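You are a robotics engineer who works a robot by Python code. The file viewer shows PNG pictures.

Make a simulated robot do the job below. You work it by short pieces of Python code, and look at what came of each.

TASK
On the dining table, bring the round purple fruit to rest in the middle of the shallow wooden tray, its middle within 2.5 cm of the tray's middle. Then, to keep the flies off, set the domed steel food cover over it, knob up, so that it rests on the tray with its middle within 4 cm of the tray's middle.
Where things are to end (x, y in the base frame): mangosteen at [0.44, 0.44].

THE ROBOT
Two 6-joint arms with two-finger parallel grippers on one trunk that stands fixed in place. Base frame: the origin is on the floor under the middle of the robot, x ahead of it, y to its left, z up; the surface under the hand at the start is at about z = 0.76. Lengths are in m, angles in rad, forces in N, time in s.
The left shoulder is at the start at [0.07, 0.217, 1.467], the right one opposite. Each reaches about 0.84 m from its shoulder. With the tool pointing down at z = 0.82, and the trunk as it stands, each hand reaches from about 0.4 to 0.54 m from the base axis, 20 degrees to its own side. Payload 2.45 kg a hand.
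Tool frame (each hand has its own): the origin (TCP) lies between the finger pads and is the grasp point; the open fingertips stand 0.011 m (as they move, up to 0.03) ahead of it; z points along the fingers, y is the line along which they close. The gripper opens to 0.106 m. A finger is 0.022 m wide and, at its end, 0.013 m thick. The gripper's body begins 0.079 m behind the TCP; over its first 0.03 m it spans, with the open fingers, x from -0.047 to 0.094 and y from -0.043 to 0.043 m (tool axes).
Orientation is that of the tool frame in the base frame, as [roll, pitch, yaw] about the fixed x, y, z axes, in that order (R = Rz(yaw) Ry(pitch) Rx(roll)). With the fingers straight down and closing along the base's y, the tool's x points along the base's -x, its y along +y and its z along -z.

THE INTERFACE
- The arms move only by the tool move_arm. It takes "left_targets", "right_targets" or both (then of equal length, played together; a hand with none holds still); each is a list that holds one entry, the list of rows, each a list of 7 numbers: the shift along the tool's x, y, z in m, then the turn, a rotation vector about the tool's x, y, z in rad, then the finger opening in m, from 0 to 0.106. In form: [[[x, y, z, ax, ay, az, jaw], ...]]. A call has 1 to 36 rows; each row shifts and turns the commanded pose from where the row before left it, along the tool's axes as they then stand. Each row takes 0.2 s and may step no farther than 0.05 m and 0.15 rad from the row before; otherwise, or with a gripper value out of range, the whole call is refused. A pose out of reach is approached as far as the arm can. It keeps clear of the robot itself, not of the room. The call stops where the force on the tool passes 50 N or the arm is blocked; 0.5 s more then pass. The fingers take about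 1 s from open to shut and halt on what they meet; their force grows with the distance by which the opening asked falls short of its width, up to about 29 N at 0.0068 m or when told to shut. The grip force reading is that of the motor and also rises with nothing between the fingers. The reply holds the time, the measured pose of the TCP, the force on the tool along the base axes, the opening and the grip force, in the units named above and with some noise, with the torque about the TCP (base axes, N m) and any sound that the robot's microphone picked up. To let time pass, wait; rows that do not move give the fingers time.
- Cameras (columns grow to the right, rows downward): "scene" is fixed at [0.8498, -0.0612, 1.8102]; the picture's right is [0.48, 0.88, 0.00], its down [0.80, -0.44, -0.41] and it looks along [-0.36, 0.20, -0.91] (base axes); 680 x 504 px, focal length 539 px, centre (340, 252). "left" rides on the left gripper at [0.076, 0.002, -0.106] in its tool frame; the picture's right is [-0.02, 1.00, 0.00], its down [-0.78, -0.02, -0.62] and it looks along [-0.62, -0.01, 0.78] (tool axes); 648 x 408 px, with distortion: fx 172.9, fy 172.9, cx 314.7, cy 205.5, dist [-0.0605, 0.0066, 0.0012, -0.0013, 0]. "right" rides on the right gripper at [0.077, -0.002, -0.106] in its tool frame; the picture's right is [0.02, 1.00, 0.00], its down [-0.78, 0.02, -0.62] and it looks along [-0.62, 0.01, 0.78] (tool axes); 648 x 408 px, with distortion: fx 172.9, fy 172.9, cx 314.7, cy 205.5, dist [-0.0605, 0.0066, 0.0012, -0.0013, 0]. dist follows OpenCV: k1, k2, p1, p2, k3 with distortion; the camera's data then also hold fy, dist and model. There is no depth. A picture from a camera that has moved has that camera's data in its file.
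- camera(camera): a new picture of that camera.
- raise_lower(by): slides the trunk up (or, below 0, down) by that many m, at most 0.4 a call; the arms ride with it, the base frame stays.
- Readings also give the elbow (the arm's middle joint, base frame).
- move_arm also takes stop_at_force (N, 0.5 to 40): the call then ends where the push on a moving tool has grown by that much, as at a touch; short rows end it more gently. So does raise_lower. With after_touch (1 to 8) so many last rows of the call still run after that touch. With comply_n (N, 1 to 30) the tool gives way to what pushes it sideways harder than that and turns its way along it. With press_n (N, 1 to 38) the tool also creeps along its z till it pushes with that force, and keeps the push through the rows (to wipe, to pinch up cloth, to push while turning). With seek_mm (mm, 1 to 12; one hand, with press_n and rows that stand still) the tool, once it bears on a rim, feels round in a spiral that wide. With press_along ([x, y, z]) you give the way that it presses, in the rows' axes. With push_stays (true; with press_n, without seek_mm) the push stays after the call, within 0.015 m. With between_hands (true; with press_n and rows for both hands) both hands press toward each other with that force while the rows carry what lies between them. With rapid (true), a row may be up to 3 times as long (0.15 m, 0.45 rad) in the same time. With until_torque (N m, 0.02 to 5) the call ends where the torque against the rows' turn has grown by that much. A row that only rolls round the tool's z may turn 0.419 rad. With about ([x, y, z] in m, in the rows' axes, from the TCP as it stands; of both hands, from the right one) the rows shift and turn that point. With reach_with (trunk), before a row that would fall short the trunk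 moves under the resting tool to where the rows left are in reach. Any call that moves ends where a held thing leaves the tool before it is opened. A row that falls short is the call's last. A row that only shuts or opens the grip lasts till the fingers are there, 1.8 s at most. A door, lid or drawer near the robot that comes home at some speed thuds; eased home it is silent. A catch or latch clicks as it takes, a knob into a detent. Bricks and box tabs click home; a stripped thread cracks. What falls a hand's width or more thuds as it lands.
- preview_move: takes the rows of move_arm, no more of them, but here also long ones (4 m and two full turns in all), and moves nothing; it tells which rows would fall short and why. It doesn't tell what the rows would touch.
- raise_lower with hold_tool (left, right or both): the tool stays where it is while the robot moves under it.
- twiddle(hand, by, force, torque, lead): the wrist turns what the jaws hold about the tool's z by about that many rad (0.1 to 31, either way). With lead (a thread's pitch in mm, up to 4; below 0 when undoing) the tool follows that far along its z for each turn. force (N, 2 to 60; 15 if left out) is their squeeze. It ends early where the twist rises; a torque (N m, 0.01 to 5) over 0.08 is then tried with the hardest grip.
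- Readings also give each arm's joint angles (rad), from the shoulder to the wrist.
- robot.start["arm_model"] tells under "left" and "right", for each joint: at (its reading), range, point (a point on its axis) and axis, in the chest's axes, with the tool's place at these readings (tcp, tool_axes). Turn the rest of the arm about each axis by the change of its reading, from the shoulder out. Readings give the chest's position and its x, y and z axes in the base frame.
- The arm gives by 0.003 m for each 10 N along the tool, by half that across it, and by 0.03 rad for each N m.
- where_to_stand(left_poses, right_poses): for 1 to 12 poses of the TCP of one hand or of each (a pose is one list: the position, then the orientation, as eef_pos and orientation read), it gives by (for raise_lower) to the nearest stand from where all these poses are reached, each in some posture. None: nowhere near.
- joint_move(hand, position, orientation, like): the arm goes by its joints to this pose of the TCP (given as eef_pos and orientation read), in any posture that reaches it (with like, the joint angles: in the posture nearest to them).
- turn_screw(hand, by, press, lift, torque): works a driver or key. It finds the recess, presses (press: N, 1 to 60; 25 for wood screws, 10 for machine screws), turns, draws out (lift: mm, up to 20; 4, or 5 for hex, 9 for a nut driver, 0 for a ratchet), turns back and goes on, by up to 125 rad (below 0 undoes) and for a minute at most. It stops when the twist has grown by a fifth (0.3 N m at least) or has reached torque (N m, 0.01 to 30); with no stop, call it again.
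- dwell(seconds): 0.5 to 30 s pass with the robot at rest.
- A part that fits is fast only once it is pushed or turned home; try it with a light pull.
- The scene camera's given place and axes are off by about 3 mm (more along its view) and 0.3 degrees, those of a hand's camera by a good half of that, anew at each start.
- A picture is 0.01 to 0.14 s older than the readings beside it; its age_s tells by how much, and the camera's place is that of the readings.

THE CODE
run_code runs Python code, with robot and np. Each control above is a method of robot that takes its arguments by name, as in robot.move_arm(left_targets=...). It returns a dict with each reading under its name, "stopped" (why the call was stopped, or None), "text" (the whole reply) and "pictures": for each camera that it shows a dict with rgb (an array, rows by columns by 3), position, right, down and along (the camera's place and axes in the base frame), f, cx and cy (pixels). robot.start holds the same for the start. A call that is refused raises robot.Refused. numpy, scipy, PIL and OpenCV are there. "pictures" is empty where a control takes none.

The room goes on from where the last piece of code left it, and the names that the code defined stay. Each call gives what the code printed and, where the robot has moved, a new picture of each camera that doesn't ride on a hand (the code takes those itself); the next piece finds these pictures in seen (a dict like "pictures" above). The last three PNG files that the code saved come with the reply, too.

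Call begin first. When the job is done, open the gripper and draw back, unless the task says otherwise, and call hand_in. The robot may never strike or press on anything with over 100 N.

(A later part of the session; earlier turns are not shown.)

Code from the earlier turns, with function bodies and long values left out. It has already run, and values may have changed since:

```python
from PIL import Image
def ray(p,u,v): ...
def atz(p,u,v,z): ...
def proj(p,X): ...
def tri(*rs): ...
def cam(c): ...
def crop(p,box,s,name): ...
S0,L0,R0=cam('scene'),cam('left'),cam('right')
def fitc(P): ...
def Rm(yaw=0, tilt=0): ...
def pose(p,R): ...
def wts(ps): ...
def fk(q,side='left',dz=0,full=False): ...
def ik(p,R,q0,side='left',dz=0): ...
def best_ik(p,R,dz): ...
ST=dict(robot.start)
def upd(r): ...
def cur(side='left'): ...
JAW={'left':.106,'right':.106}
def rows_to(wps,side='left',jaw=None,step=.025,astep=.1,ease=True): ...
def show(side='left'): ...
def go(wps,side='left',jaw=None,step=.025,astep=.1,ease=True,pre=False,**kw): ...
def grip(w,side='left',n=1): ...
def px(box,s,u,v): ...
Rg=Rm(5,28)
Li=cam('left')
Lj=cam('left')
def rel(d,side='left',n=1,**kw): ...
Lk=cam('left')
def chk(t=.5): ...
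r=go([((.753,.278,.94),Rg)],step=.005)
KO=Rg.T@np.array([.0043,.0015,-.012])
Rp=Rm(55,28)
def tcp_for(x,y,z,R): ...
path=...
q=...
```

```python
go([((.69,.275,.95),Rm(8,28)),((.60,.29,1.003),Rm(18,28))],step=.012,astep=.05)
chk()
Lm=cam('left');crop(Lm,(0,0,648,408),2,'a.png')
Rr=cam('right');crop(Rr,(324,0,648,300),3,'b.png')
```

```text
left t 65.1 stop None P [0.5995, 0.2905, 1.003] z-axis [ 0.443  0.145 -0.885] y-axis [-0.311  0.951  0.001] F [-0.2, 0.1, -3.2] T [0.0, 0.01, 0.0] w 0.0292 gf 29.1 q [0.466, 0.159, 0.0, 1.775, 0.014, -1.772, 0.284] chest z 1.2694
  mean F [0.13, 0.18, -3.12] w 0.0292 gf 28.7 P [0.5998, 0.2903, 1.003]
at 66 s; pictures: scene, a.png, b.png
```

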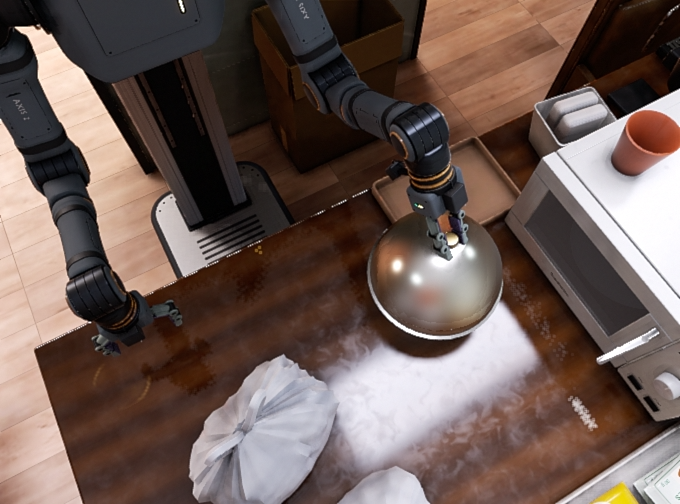

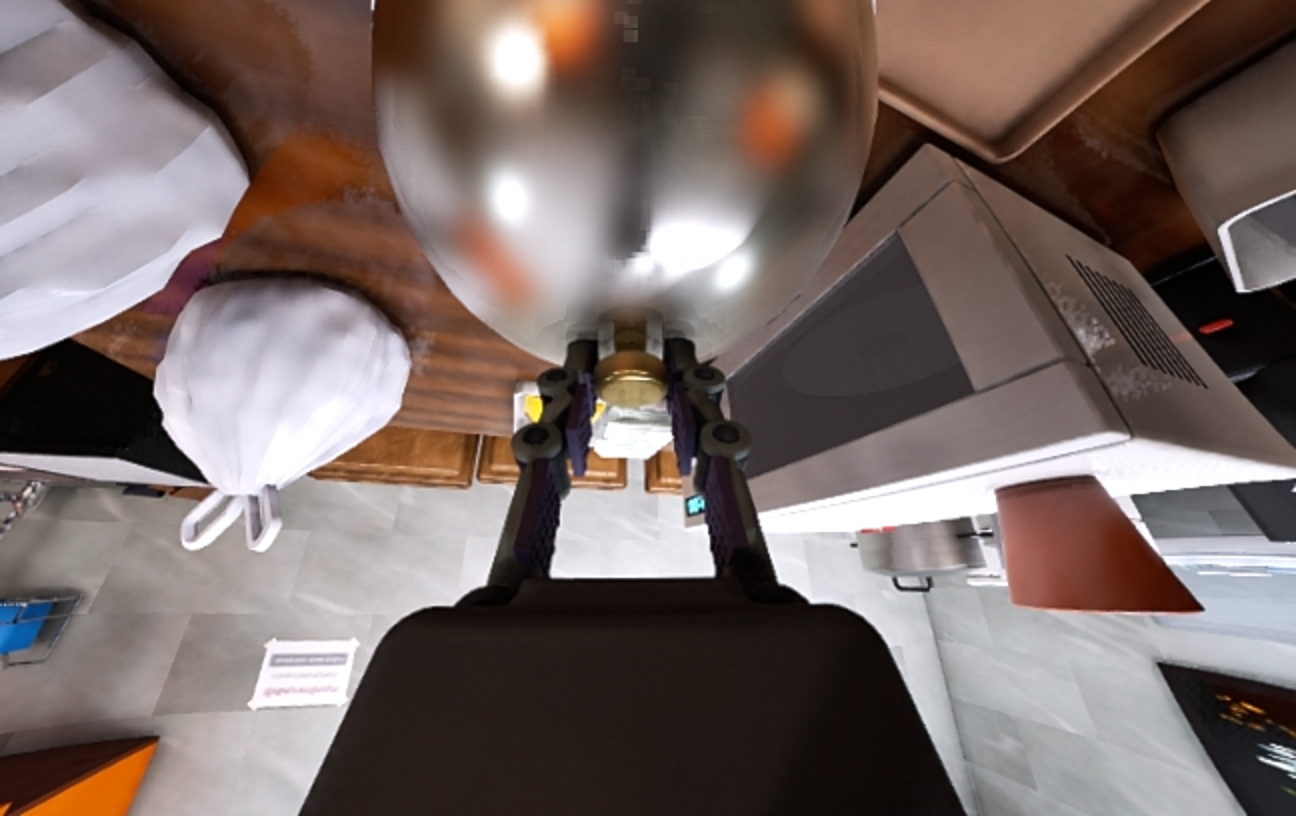

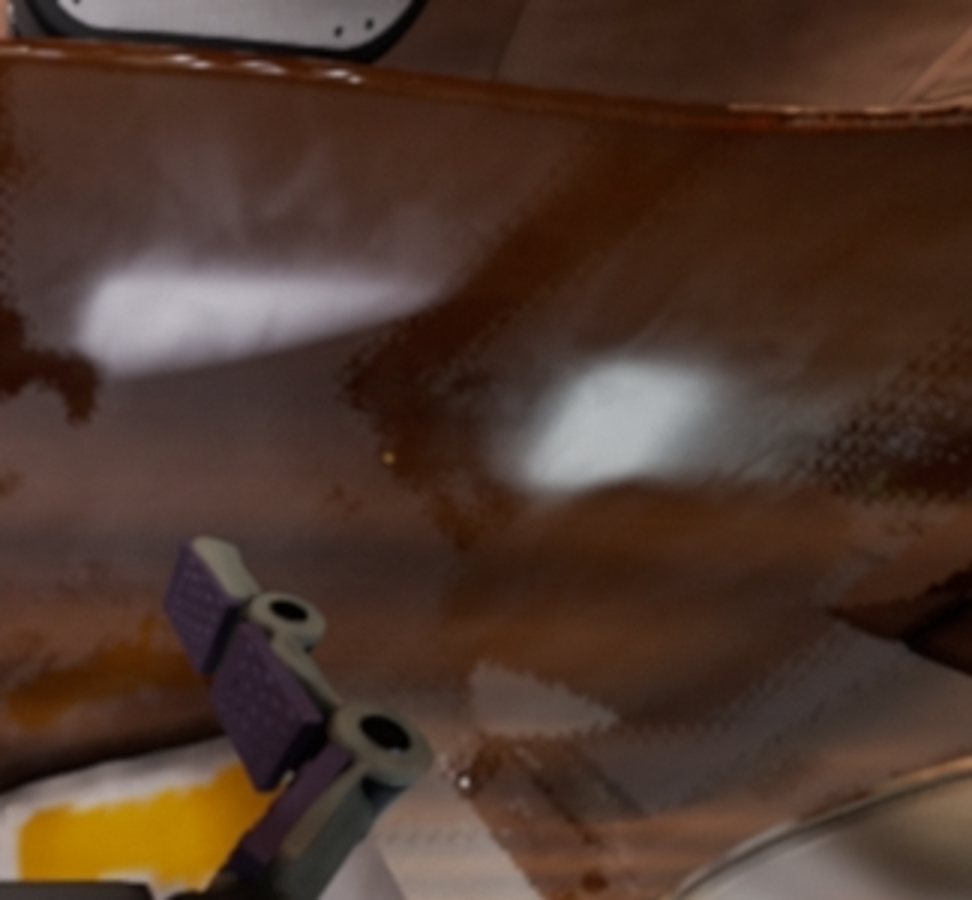

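```python
go([((.45,-.235,.85),Rm(40))],'right')
Rr=cam('right');crop(Rr,(0,0,648,408),2,'a.png');print(proj(Rr,[[.44,.44,.79],[.6,.29,.845]]))
chk()
```

```text
right t 68.2 stop None P [0.4494, -0.2367, 0.8519] z-axis [-0.004  0.001 -1.   ] y-axis [-0.642  0.767  0.004] F [0.0, -0.5, 1.0] T [0.03, 0.01, 0.01] w 0.1059 gf 0.0 q [0.122, 0.08, 0.0, 1.827, 0.086, -1.951, -0.674] chest z 1.2694
[[494.843 310.705]
 [428.84  340.924]]
  mean F [-0.01, 0.11, -3.26] w 0.0292 gf 29.2 P [0.5998, 0.2902, 1.003]
at 69 s; pictures: scene, a.png
```

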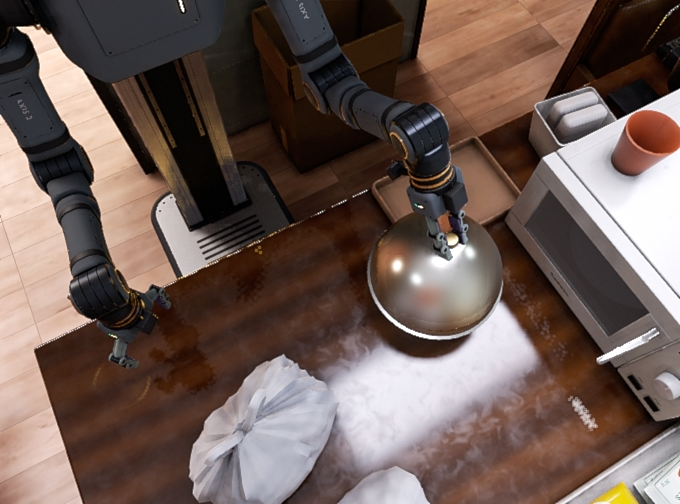

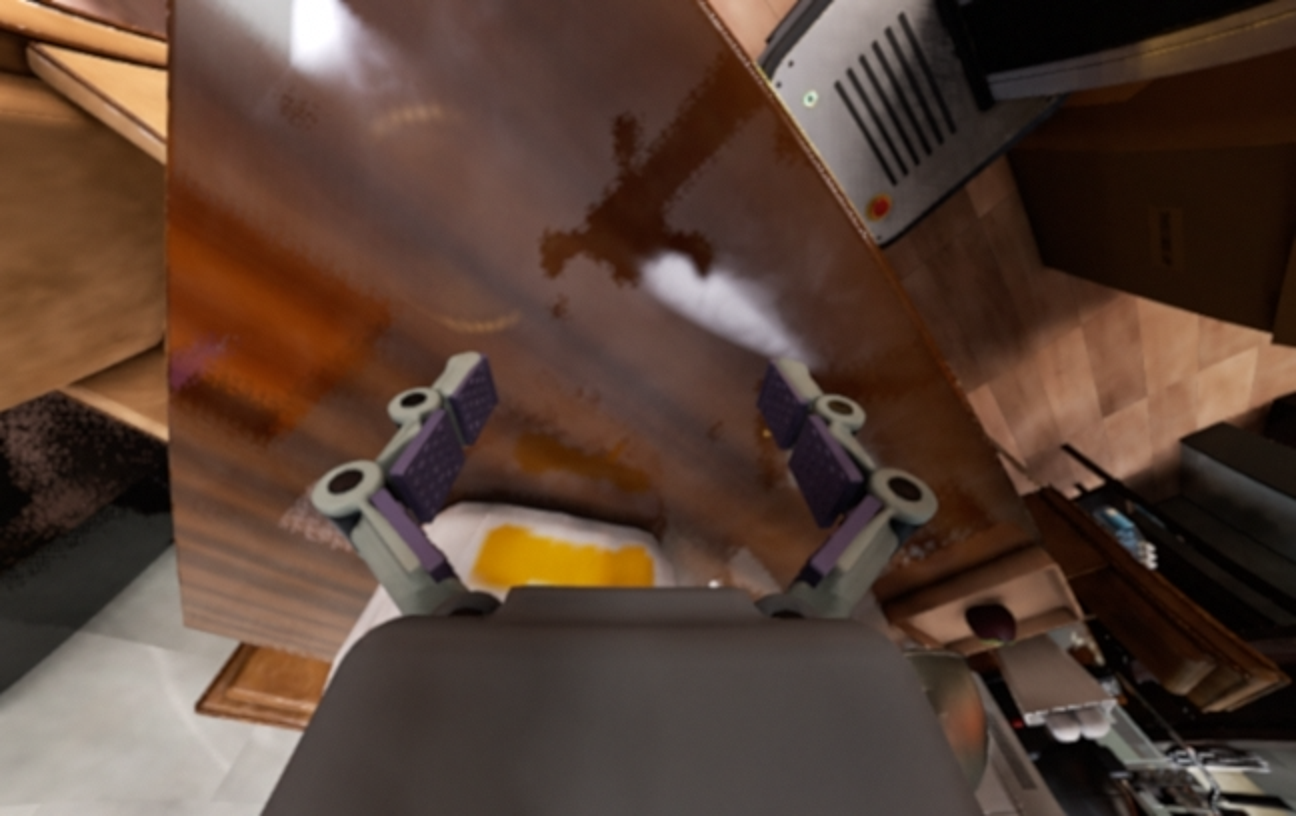

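```python
from PIL import ImageDraw
def overlay(p,box,s,name,curves):
    im=Image.fromarray(p['rgb']).crop(box); im=im.resize((im.width*s,im.height*s),Image.BICUBIC); d=ImageDraw.Draw(im)
    for X,col in curves:
        for u,v in proj(p,X):
            x,y=(u+.5-box[0])*s,(v+.5-box[1])*s; d.ellipse([x-1.5,y-1.5,x+1.5,y+1.5],fill=col)
    im.save(name)
def circ(x,y,z,r=.1305,n=72):
    a=np.linspace(0,2*np.pi,n,endpoint=False); return np.c_[x+r*np.cos(a),y+r*np.sin(a),np.full(n,z)]
def rim():
    P,R=cur(); k=P+R@KO; return circ(k[0],k[1],k[2]-.906+.764)
Sx=cam('scene'); overlay(Sx,(340,170,560,360),5,'a.png',[(rim(),'lime')])
overlay(S0,(380,270,560,440),5,'c.png',[(circ(.7575,.2797,.764),'lime')])
go([((.52,.32,1.005),Rm(30,28)),((.46,.365,1.005),Rm(45,28))],step=.012,astep=.05)
chk()
Rr=cam('right');overlay(Rr,(420,250,600,400),6,'b.png',[(rim(),'lime')])
```

```text
left t 72.5 stop None P [0.4603, 0.3632, 1.0033] z-axis [ 0.328  0.332 -0.884] y-axis [-0.711  0.703  0.001] F [0.9, 0.2, -2.0] T [0.03, 0.02, -0.01] w 0.0292 gf 29.1 q [0.11, 0.613, 0.0, 2.21, 0.276, -1.955, 0.979] chest z 1.2686
  mean F [0.07, 0.18, -2.87] w 0.0292 gf 29.1 P [0.4602, 0.3631, 1.0038]
at 73 s; pictures: scene, a.png, c.png, b.png
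```

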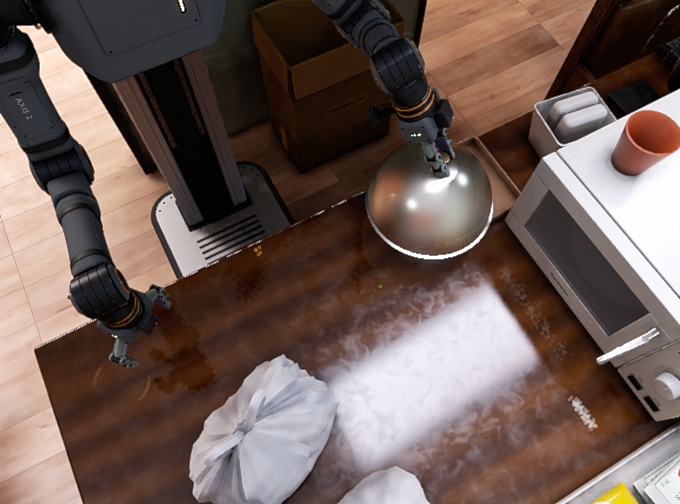

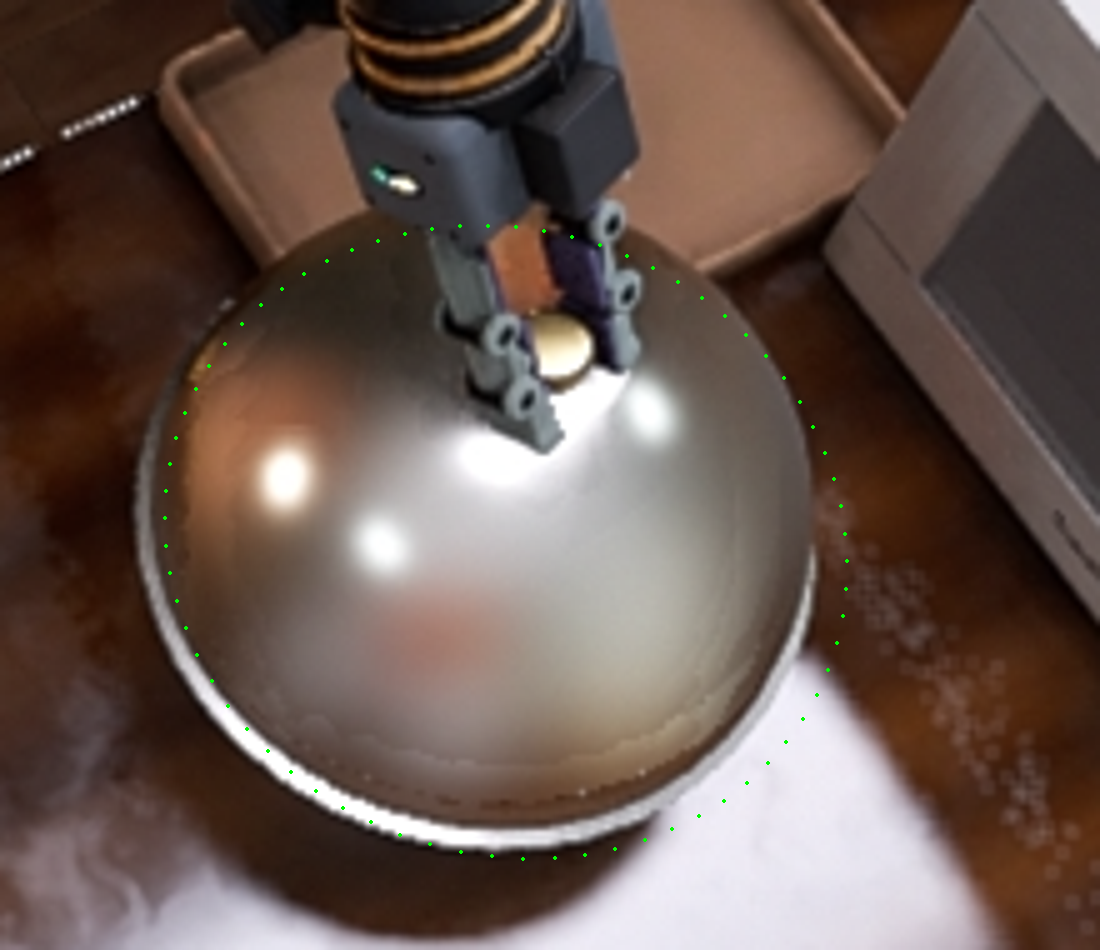

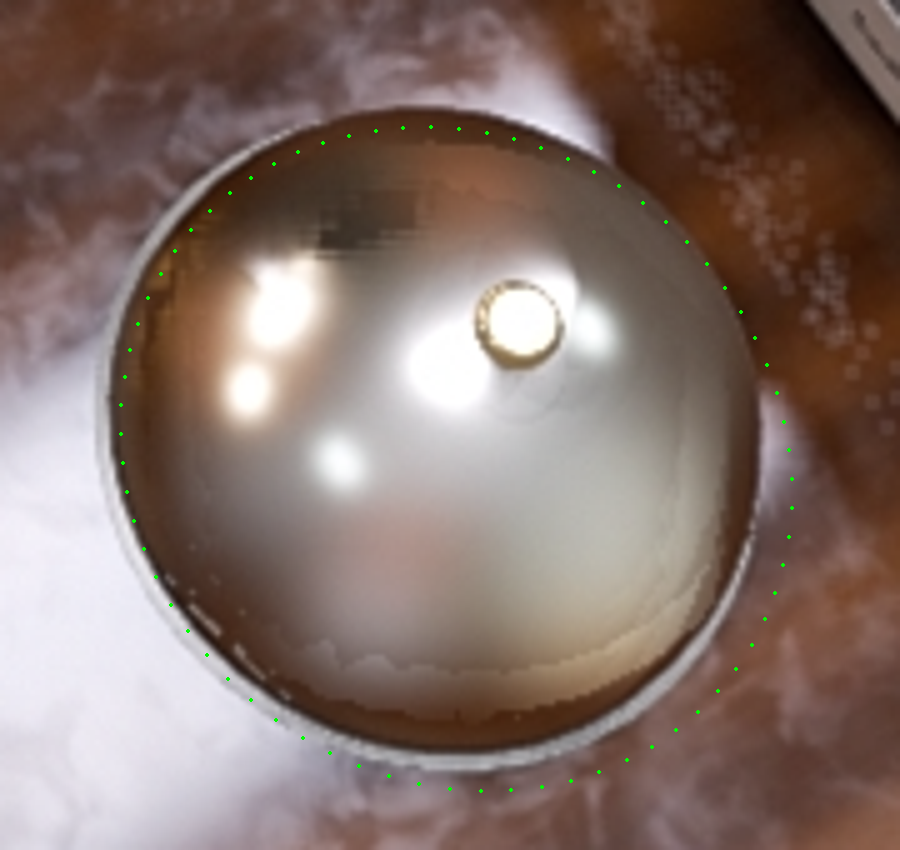

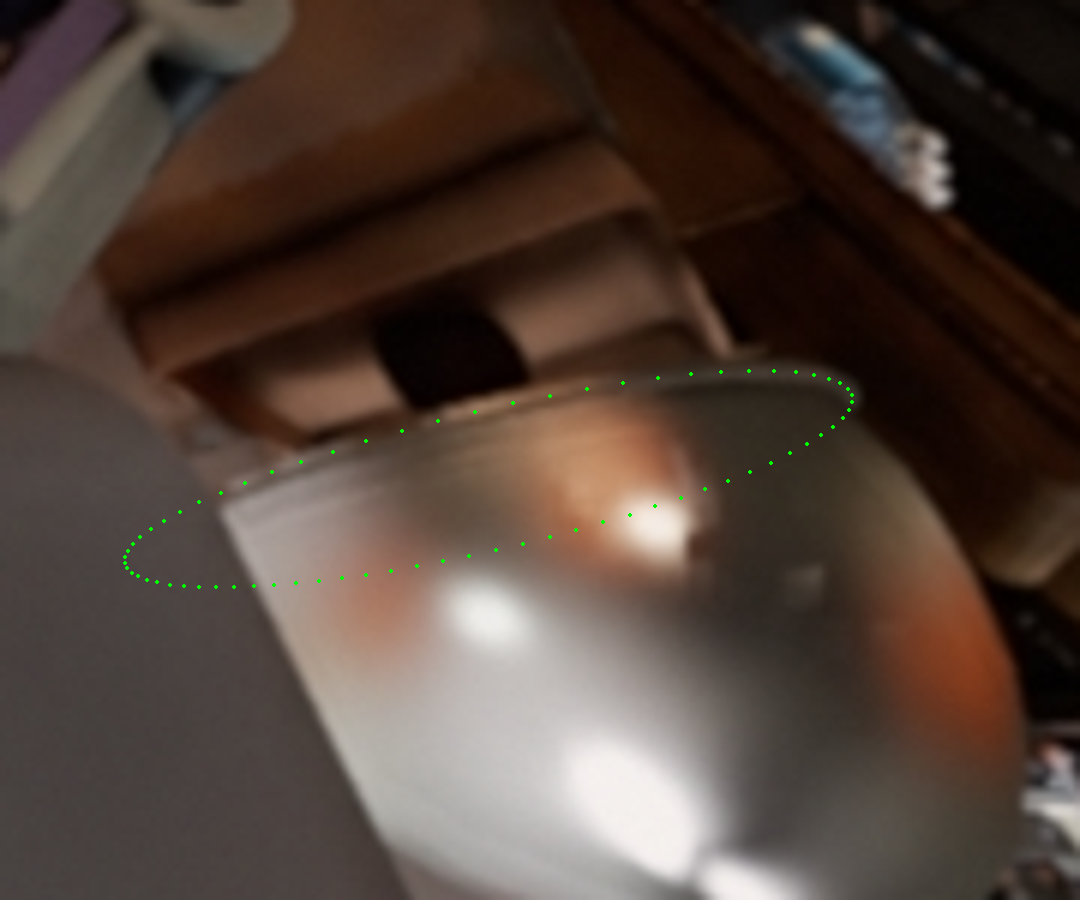

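```python
T=tcp_for(.434,.430,.995,Rp)
go([(tcp_for(.434,.41,1.0,Rp),Rp)],step=.01,astep=.05)
go([(T,Rp)],step=.005,stop_at_force=3)
chk()
Sx=cam('scene'); overlay(Sx,(350,90,570,290),5,'a.png',[(rim(),'lime')])
Rr=cam('right');overlay(Rr,(420,250,600,400),6,'b.png',[(rim(),'lime')])
Lm=cam('left');overlay(Lm,(0,0,648,408),2,'c.png',[(rim(),'lime')])
```

```text
left t 74.9 stop None P [0.4334, 0.4076, 1.0004] z-axis [ 0.275  0.391 -0.879] y-axis [-0.818  0.575 -0.001] F [0.0, 0.0, -2.4] T [-0.01, 0.01, 0.01] w 0.0292 gf 28.9 q [-0.031, 1.005, 0.0, 2.229, 0.572, -1.819, 1.388] chest z 1.2686
left t 77.3 stop None P [0.4312, 0.4258, 0.995] z-axis [ 0.265  0.384 -0.884] y-axis [-0.823  0.568 -0.001] F [-0.5, 0.4, -2.5] T [0.03, 0.01, -0.02] w 0.0292 gf 28.6 q [-0.113, 1.22, 0.0, 2.201, 0.73, -1.658, 1.508] chest z 1.2686
  mean F [-0.13, 0.02, -3.4] w 0.0292 gf 29.3 P [0.4313, 0.4257, 0.995]
at 78 s; pictures: scene, a.png, b.png, c.png
```

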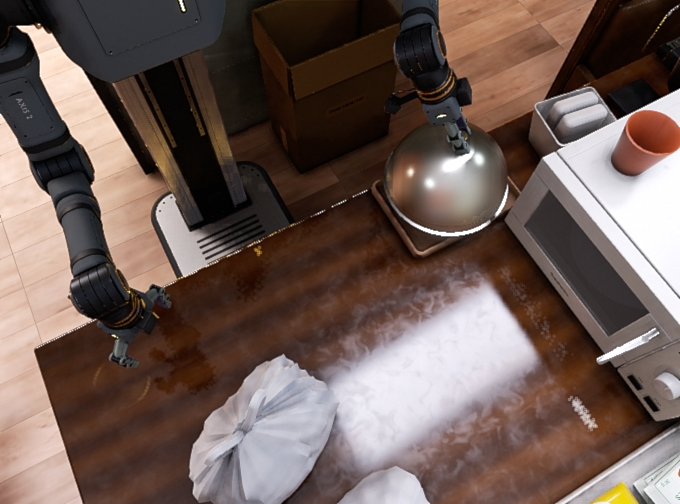

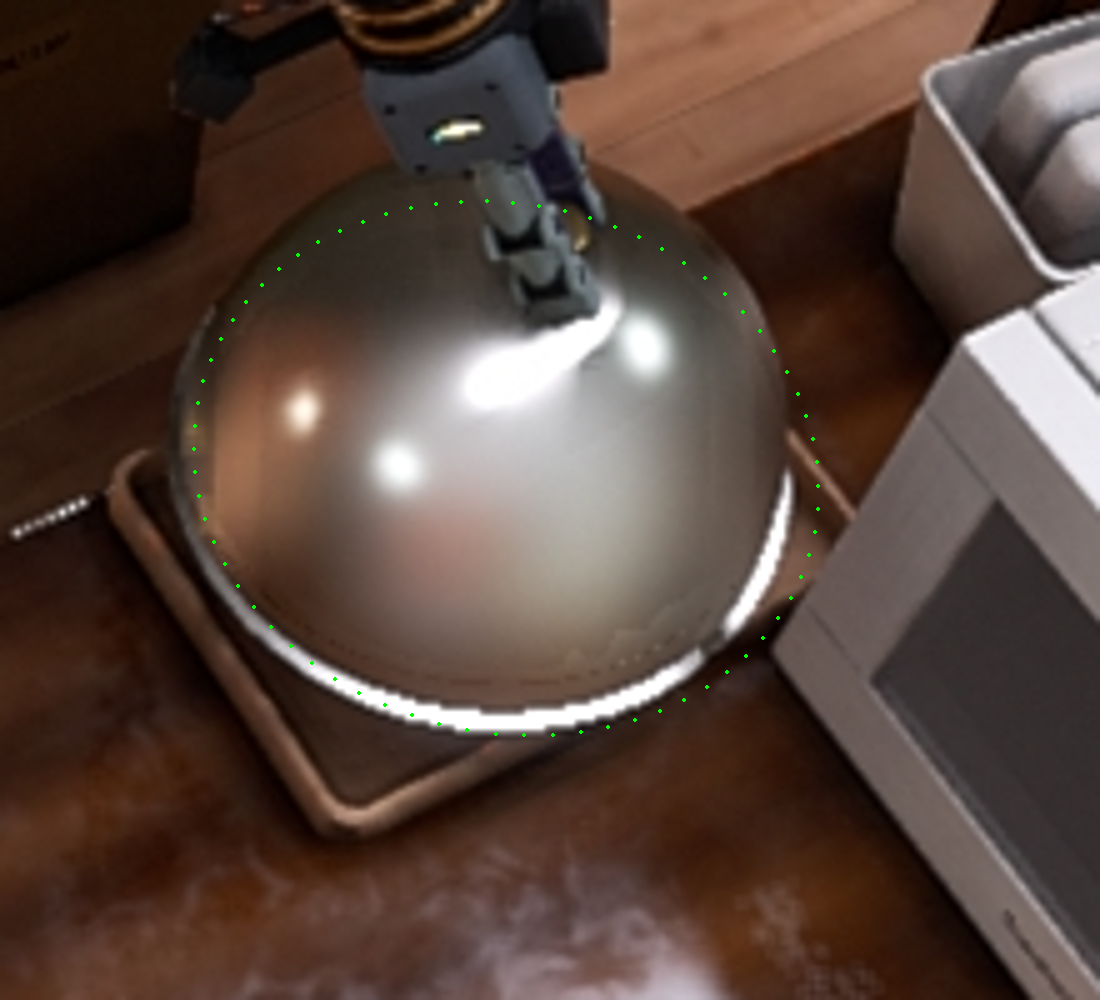

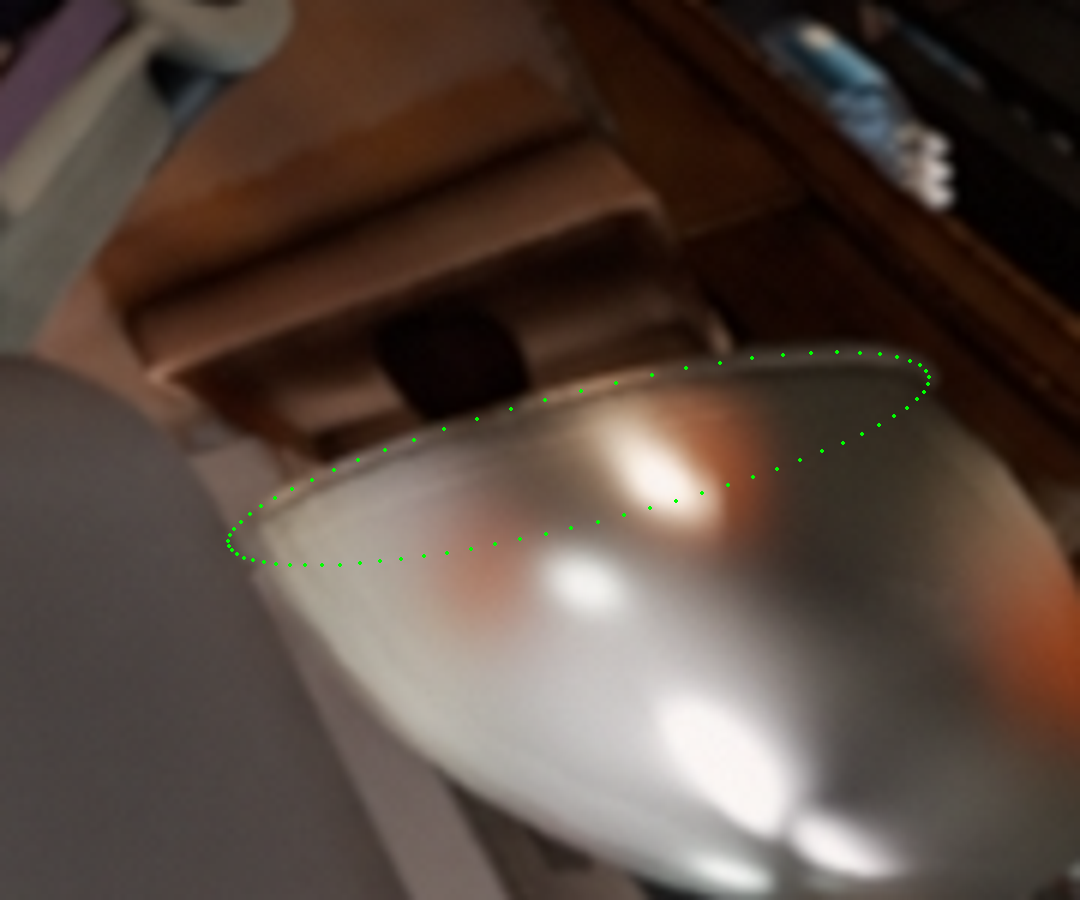

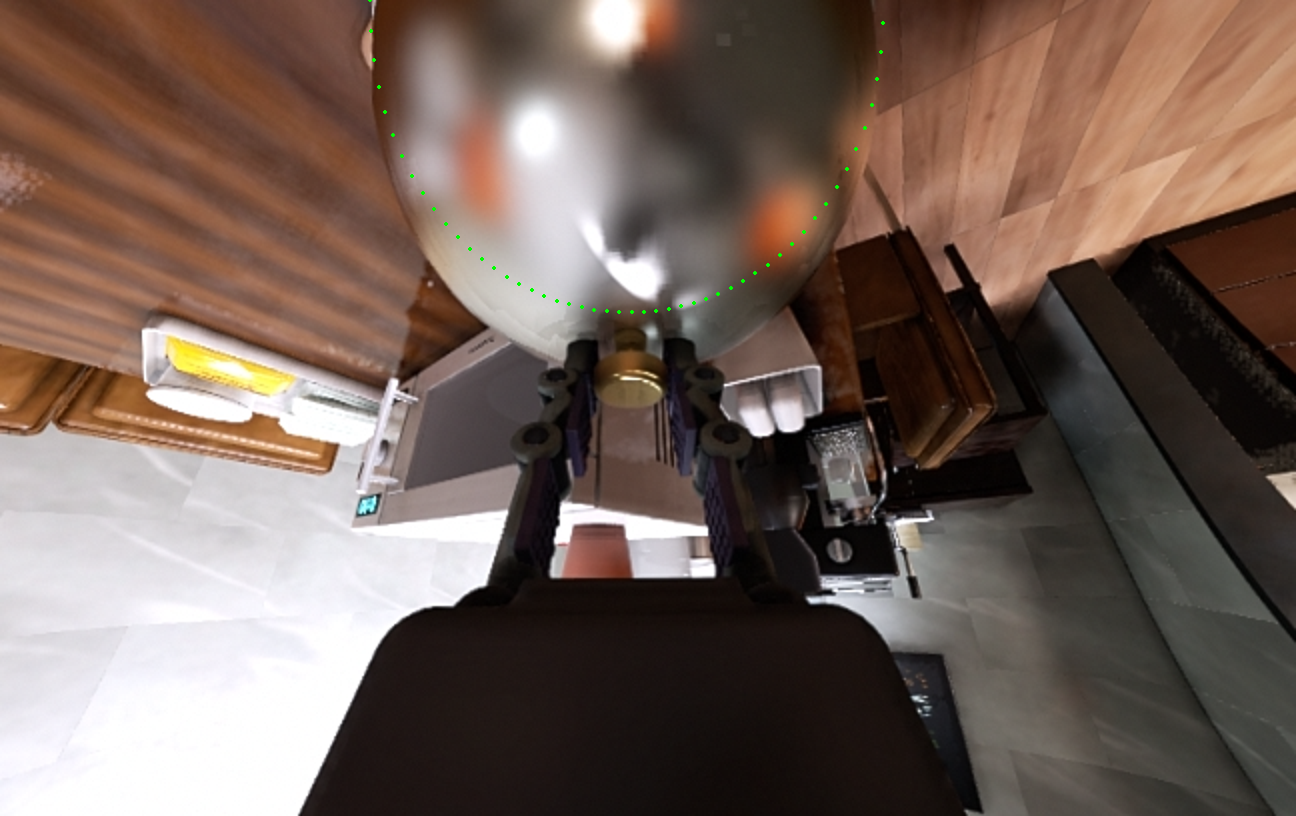

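```python
pts=[(170,470),(198,570),(290,668),(400,720),(520,733),(640,705),(745,620),(785,540),(795,485)]
for z in (.836,.841,.846): print(z,fitc([atz(Sx,*px((350,90),5,u,v),z) for u,v in pts]))
print('fruit in right cam, before and now:',proj(Rr,[[.44,.441,.793]]),px((420,250),6,452,365))
```

```text
0.836 (array([0.424, 0.423, 0.132]), np.float64(0.0013))
0.841 (array([0.426, 0.42 , 0.131]), np.float64(0.0013))
0.846 (array([0.428, 0.418, 0.13 ]), np.float64(0.0013))
fruit in right cam, before and now: [[495.032 311.603]] (494.8333333333333, 310.3333333333333)
at 78 s; pictures: none, as the robot has not moved
```

```python
X,Y=.434,.431
go([((X,Y,.962),Rp)],step=.007,stop_at_force=3)
chk()
r=go([((X,Y,.938),Rp)],step=.002,stop_at_force=3)
chk()
Rr=cam('right');overlay(Rr,(420,250,600,400),6,'b.png',[(rim(),'lime')])
crop(cam('scene'),(350,90,570,290),5,'a.png')
```

```text
left t 79.8 stop None P [0.434, 0.4297, 0.9631] z-axis [ 0.269  0.379 -0.886] y-axis [-0.818  0.575 -0.002] F [-0.4, -0.2, -2.4] T [0.02, -0.05, -0.01] w 0.0292 gf 29.1 q [-0.143, 1.077, 0.0, 2.147, 0.592, -1.639, 1.412] chest z 1.2686
  mean F [0.33, 0.3, -3.19] w 0.0292 gf 28.5 P [0.4339, 0.4295, 0.9631]
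left t 82.8 stop stopped in row 10 (left hand): the force on the tool changed by as much as was asked; the commanded pose now lies on the row's line, as far along as the tool got P [0.4337, 0.4325, 0.9496] z-axis [ 0.269  0.386 -0.882] y-axis [-0.818  0.575  0.002] F [0.9, -0.7, -2.0] T [0.08, 0.08, -0.01] w 0.0292 gf 29.0 q [-0.162, 1.033, 0.0, 2.131, 0.536, -1.623, 1.389] chest z 1.2693
  mean F [-0.12, -0.35, -2.69] w 0.0292 gf 28.9 P [0.4338, 0.4321, 0.9495]
at 83 s; pictures: scene, b.png, a.png
```

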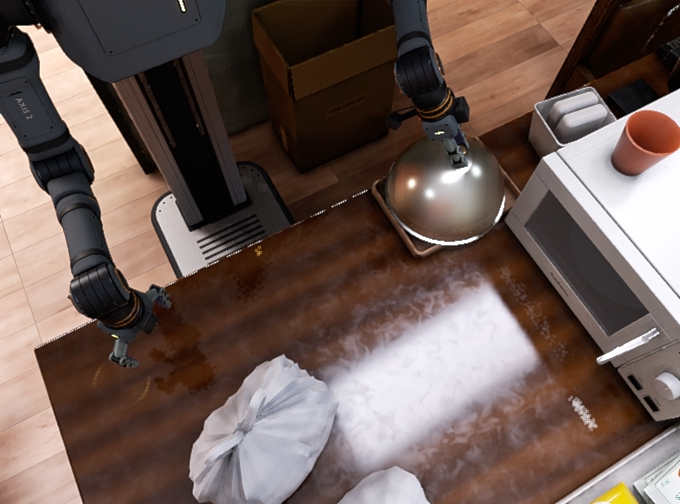

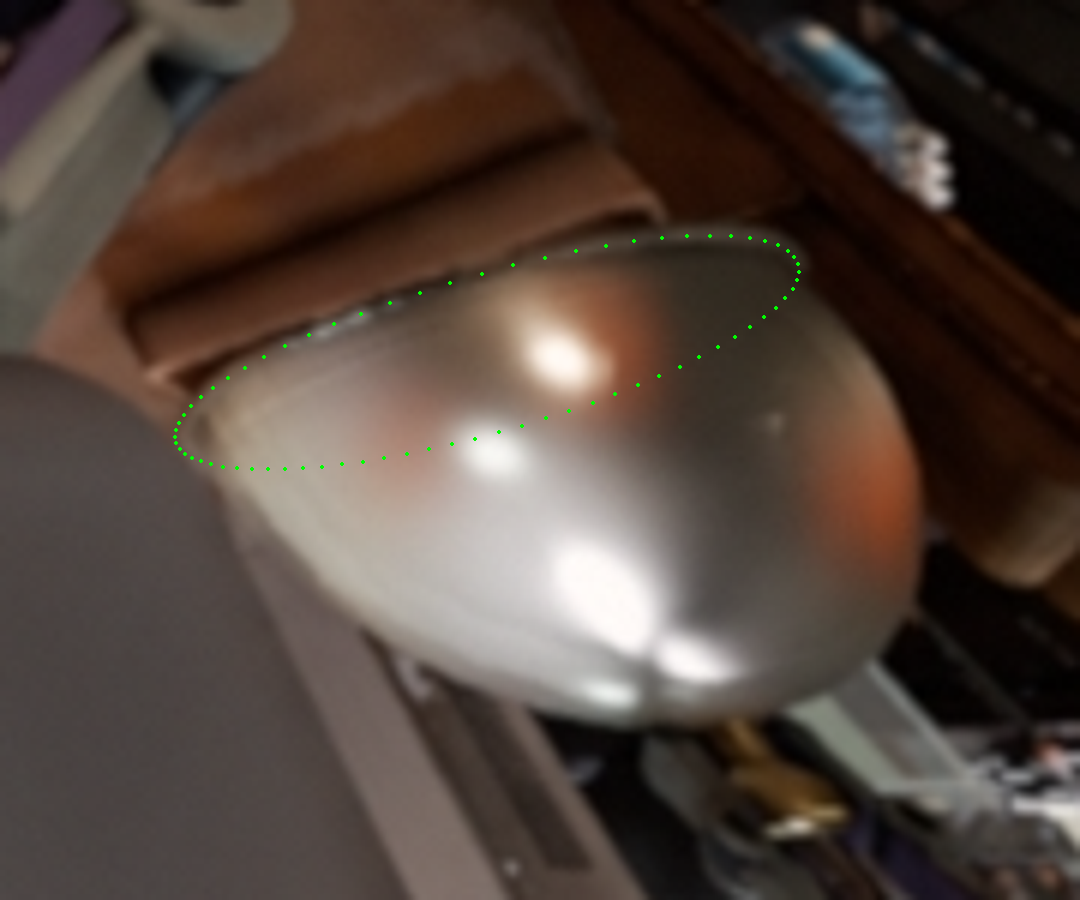

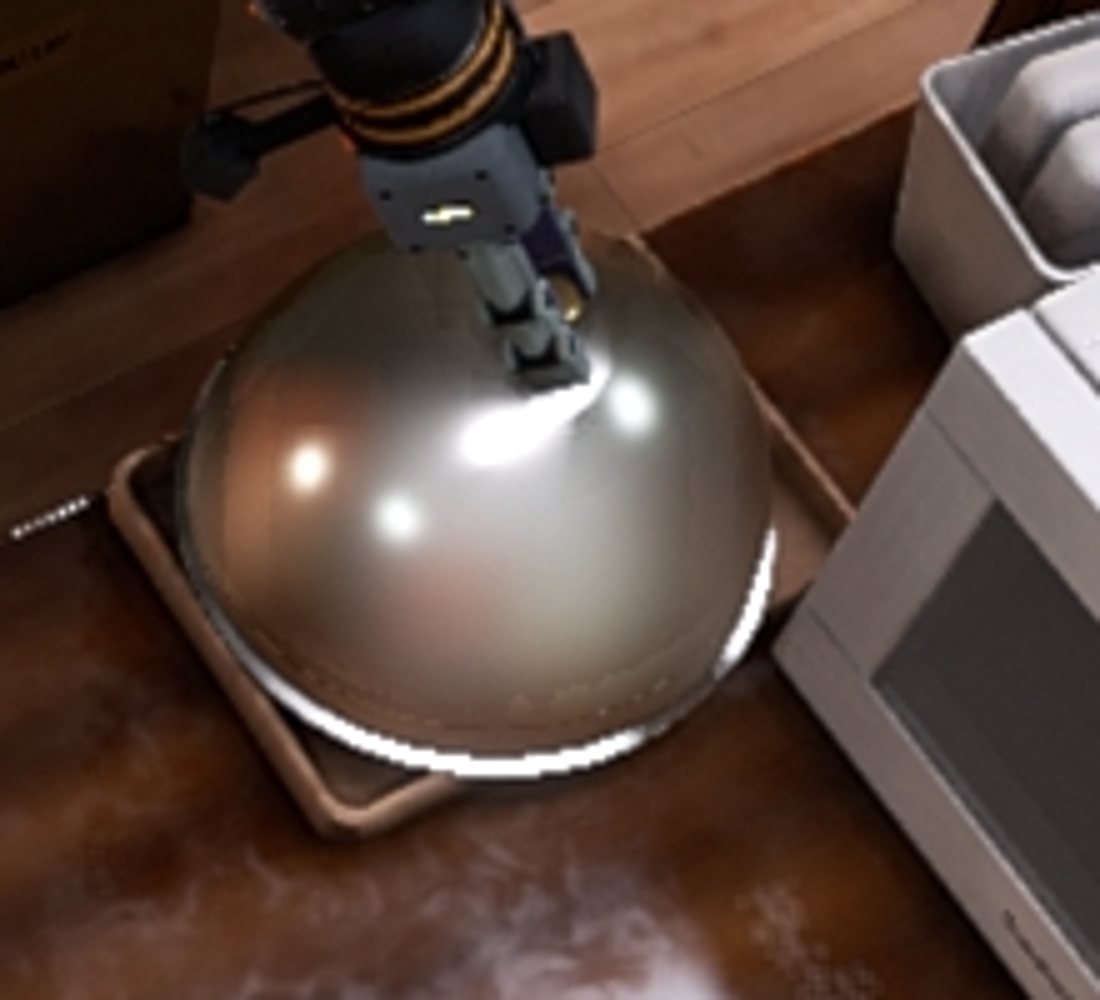

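```python
for i in range(6):
    rel([0,0,-.001]); r=chk()
    if r['left_mean force'][2]>-.6: break
show()
```

```text
mean F [0.72, -0.49, -0.75] w 0.0292 gf 29.2 P [0.4336, 0.4324, 0.9491]
  mean F [0.27, 1.97, 3.71] w 0.0292 gf 28.8 P [0.4337, 0.432, 0.9491]
left t 85.3 stop None P [0.4337, 0.432, 0.9491] z-axis [ 0.273  0.389 -0.88 ] y-axis [-0.816  0.579  0.002] F [0.4, 1.4, 2.8] T [0.08, 0.11, -0.03] w 0.0292 gf 28.8 q [-0.157, 1.016, 0.0, 2.128, 0.522, -1.632, 1.375] chest z 1.2709
at 85 s; pictures: scene
```

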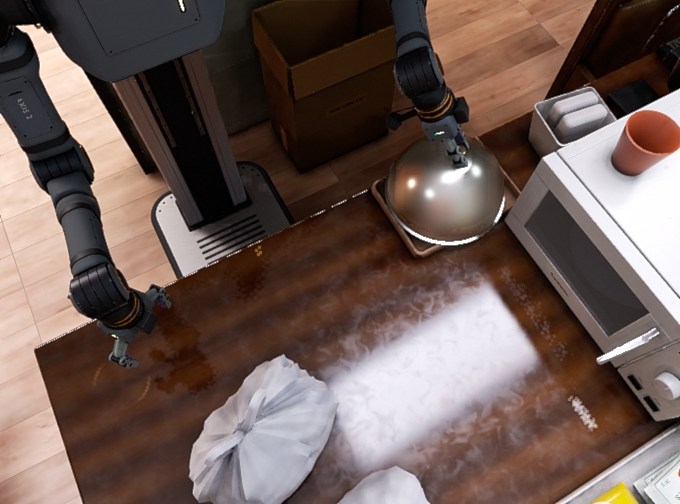

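```python
rel([0,0,.0008]); chk()
grip(.036,n=3); grip(.065,n=2); chk()
Ln=cam('left');crop(Ln,(240,120,400,250),7,'a.png')
P,R=cur()
go([(P-.02*R[:,2]+[0,0,.01],Rp),(P-.05*R[:,2]+[0,0,.02],Rp)],step=.01)
Lo=cam('left');crop(Lo,(0,0,648,408),2,'b.png')
```

```text
mean F [-0.34, 2.31, 3.39] w 0.0292 gf 28.9 P [0.4333, 0.4309, 0.9482]
left t 88.0 stop None P [0.4332, 0.4315, 0.9495] z-axis [ 0.27   0.387 -0.882] y-axis [-0.817  0.576  0.002] F [0.2, 0.4, 0.4] T [-0.02, -0.01, -0.03] w 0.0359 gf 0.1 q [-0.159, 1.03, 0.0, 2.128, 0.536, -1.627, 1.384] chest z 1.2708
left t 89.0 stop None P [0.4333, 0.4316, 0.949] z-axis [ 0.268  0.384 -0.883] y-axis [-0.816  0.577  0.003] F [0.5, 0.7, 0.5] T [-0.01, 0.02, -0.04] w 0.065 gf 0.2 q [-0.157, 1.028, 0.0, 2.126, 0.536, -1.627, 1.382] chest z 1.2708
  mean F [-0.18, -0.04, 0.44] w 0.065 gf 0.0 P [0.4333, 0.4316, 0.949]
left t 91.8 stop None P [0.4196, 0.412, 1.0108] z-axis [ 0.272  0.384 -0.882] y-axis [-0.818  0.575 -0.002] F [0.3, -0.7, -0.3] T [0.05, -0.04, 0.01] w 0.065 gf 0.1 q [-0.173, 1.436, 0.0, 2.272, 0.867, -1.566, 1.669] chest z 1.2708
at 92 s; pictures: scene, a.png, b.png
```

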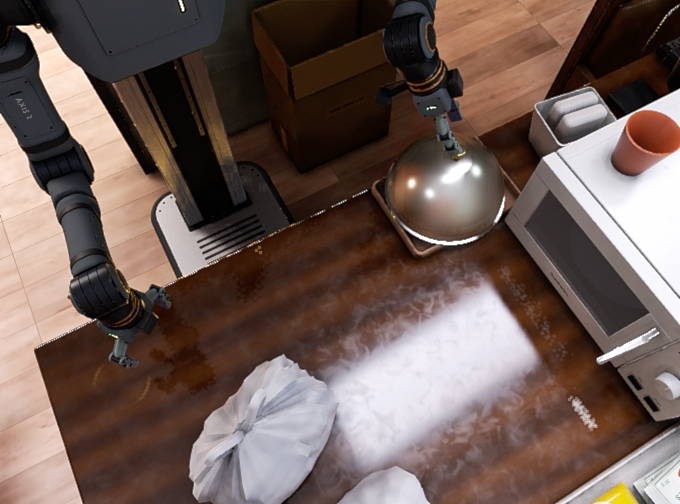

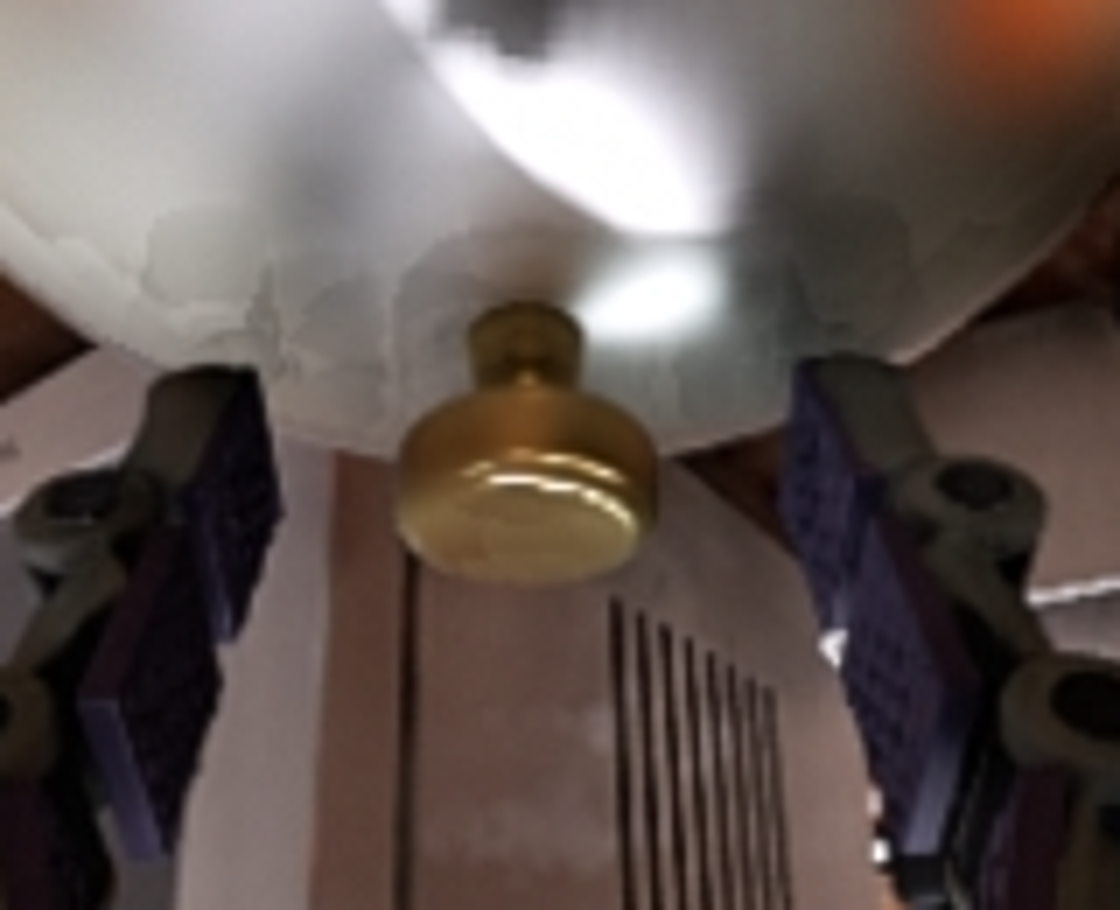

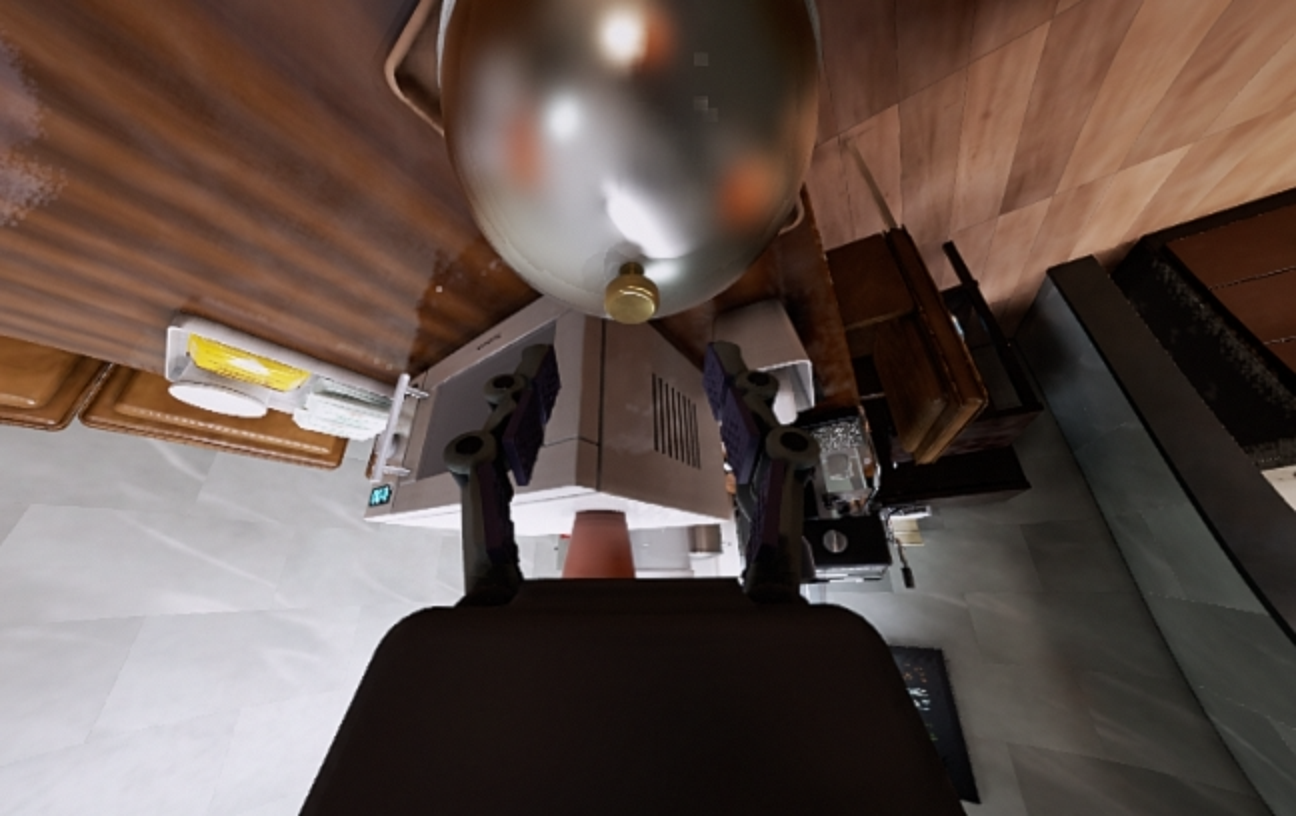

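```python
Rr=cam('right');crop(Rr,(420,250,600,400),6,'b.png')
upd(robot.raise_lower(by=.18)); grip(.106); upd(robot.dwell(seconds=3)); show(); show('right')
Sf=cam('scene'); crop(Sf,(350,90,570,290),5,'a.png')
Lp=cam('left');crop(Lp,(0,0,648,408),2,'c.png')
print('knob',tri(ray(Ln,*px((240,120),7,528,485)),ray(Lo,315.7,149)))
```

```text
left t 95.3 stop None P [0.421, 0.4123, 1.1918] z-axis [ 0.273  0.386 -0.881] y-axis [-0.819  0.574 -0.002] F [-0.6, -0.2, 1.2] T [0.01, -0.01, -0.02] w 0.1061 gf 0.1 q [-0.168, 1.421, 0.0, 2.272, 0.855, -1.578, 1.66] chest z 1.4487
left t 98.3 stop None P [0.421, 0.4123, 1.1919] z-axis [ 0.275  0.385 -0.881] y-axis [-0.818  0.575 -0.004] F [-0.1, 0.4, 0.2] T [0.0, 0.0, 0.03] w 0.1061 gf 0.0 q [-0.168, 1.421, 0.0, 2.272, 0.855, -1.578, 1.66] chest z 1.4487
right t 98.3 stop None P [0.449, -0.2342, 1.0322] z-axis [-0.003 -0.    -1.   ] y-axis [-0.642  0.767  0.002] F [-0.2, 0.7, 0.3] T [0.01, 0.01, 0.04] w 0.1059 gf 0.1 q [0.126, 0.079, 0.0, 1.824, 0.086, -1.95, -0.674] chest z 1.4487
knob (array([0.436, 0.437, 0.936]), [0.0002, 0.0002])
at 98 s; pictures: scene, b.png, a.png, c.png
```

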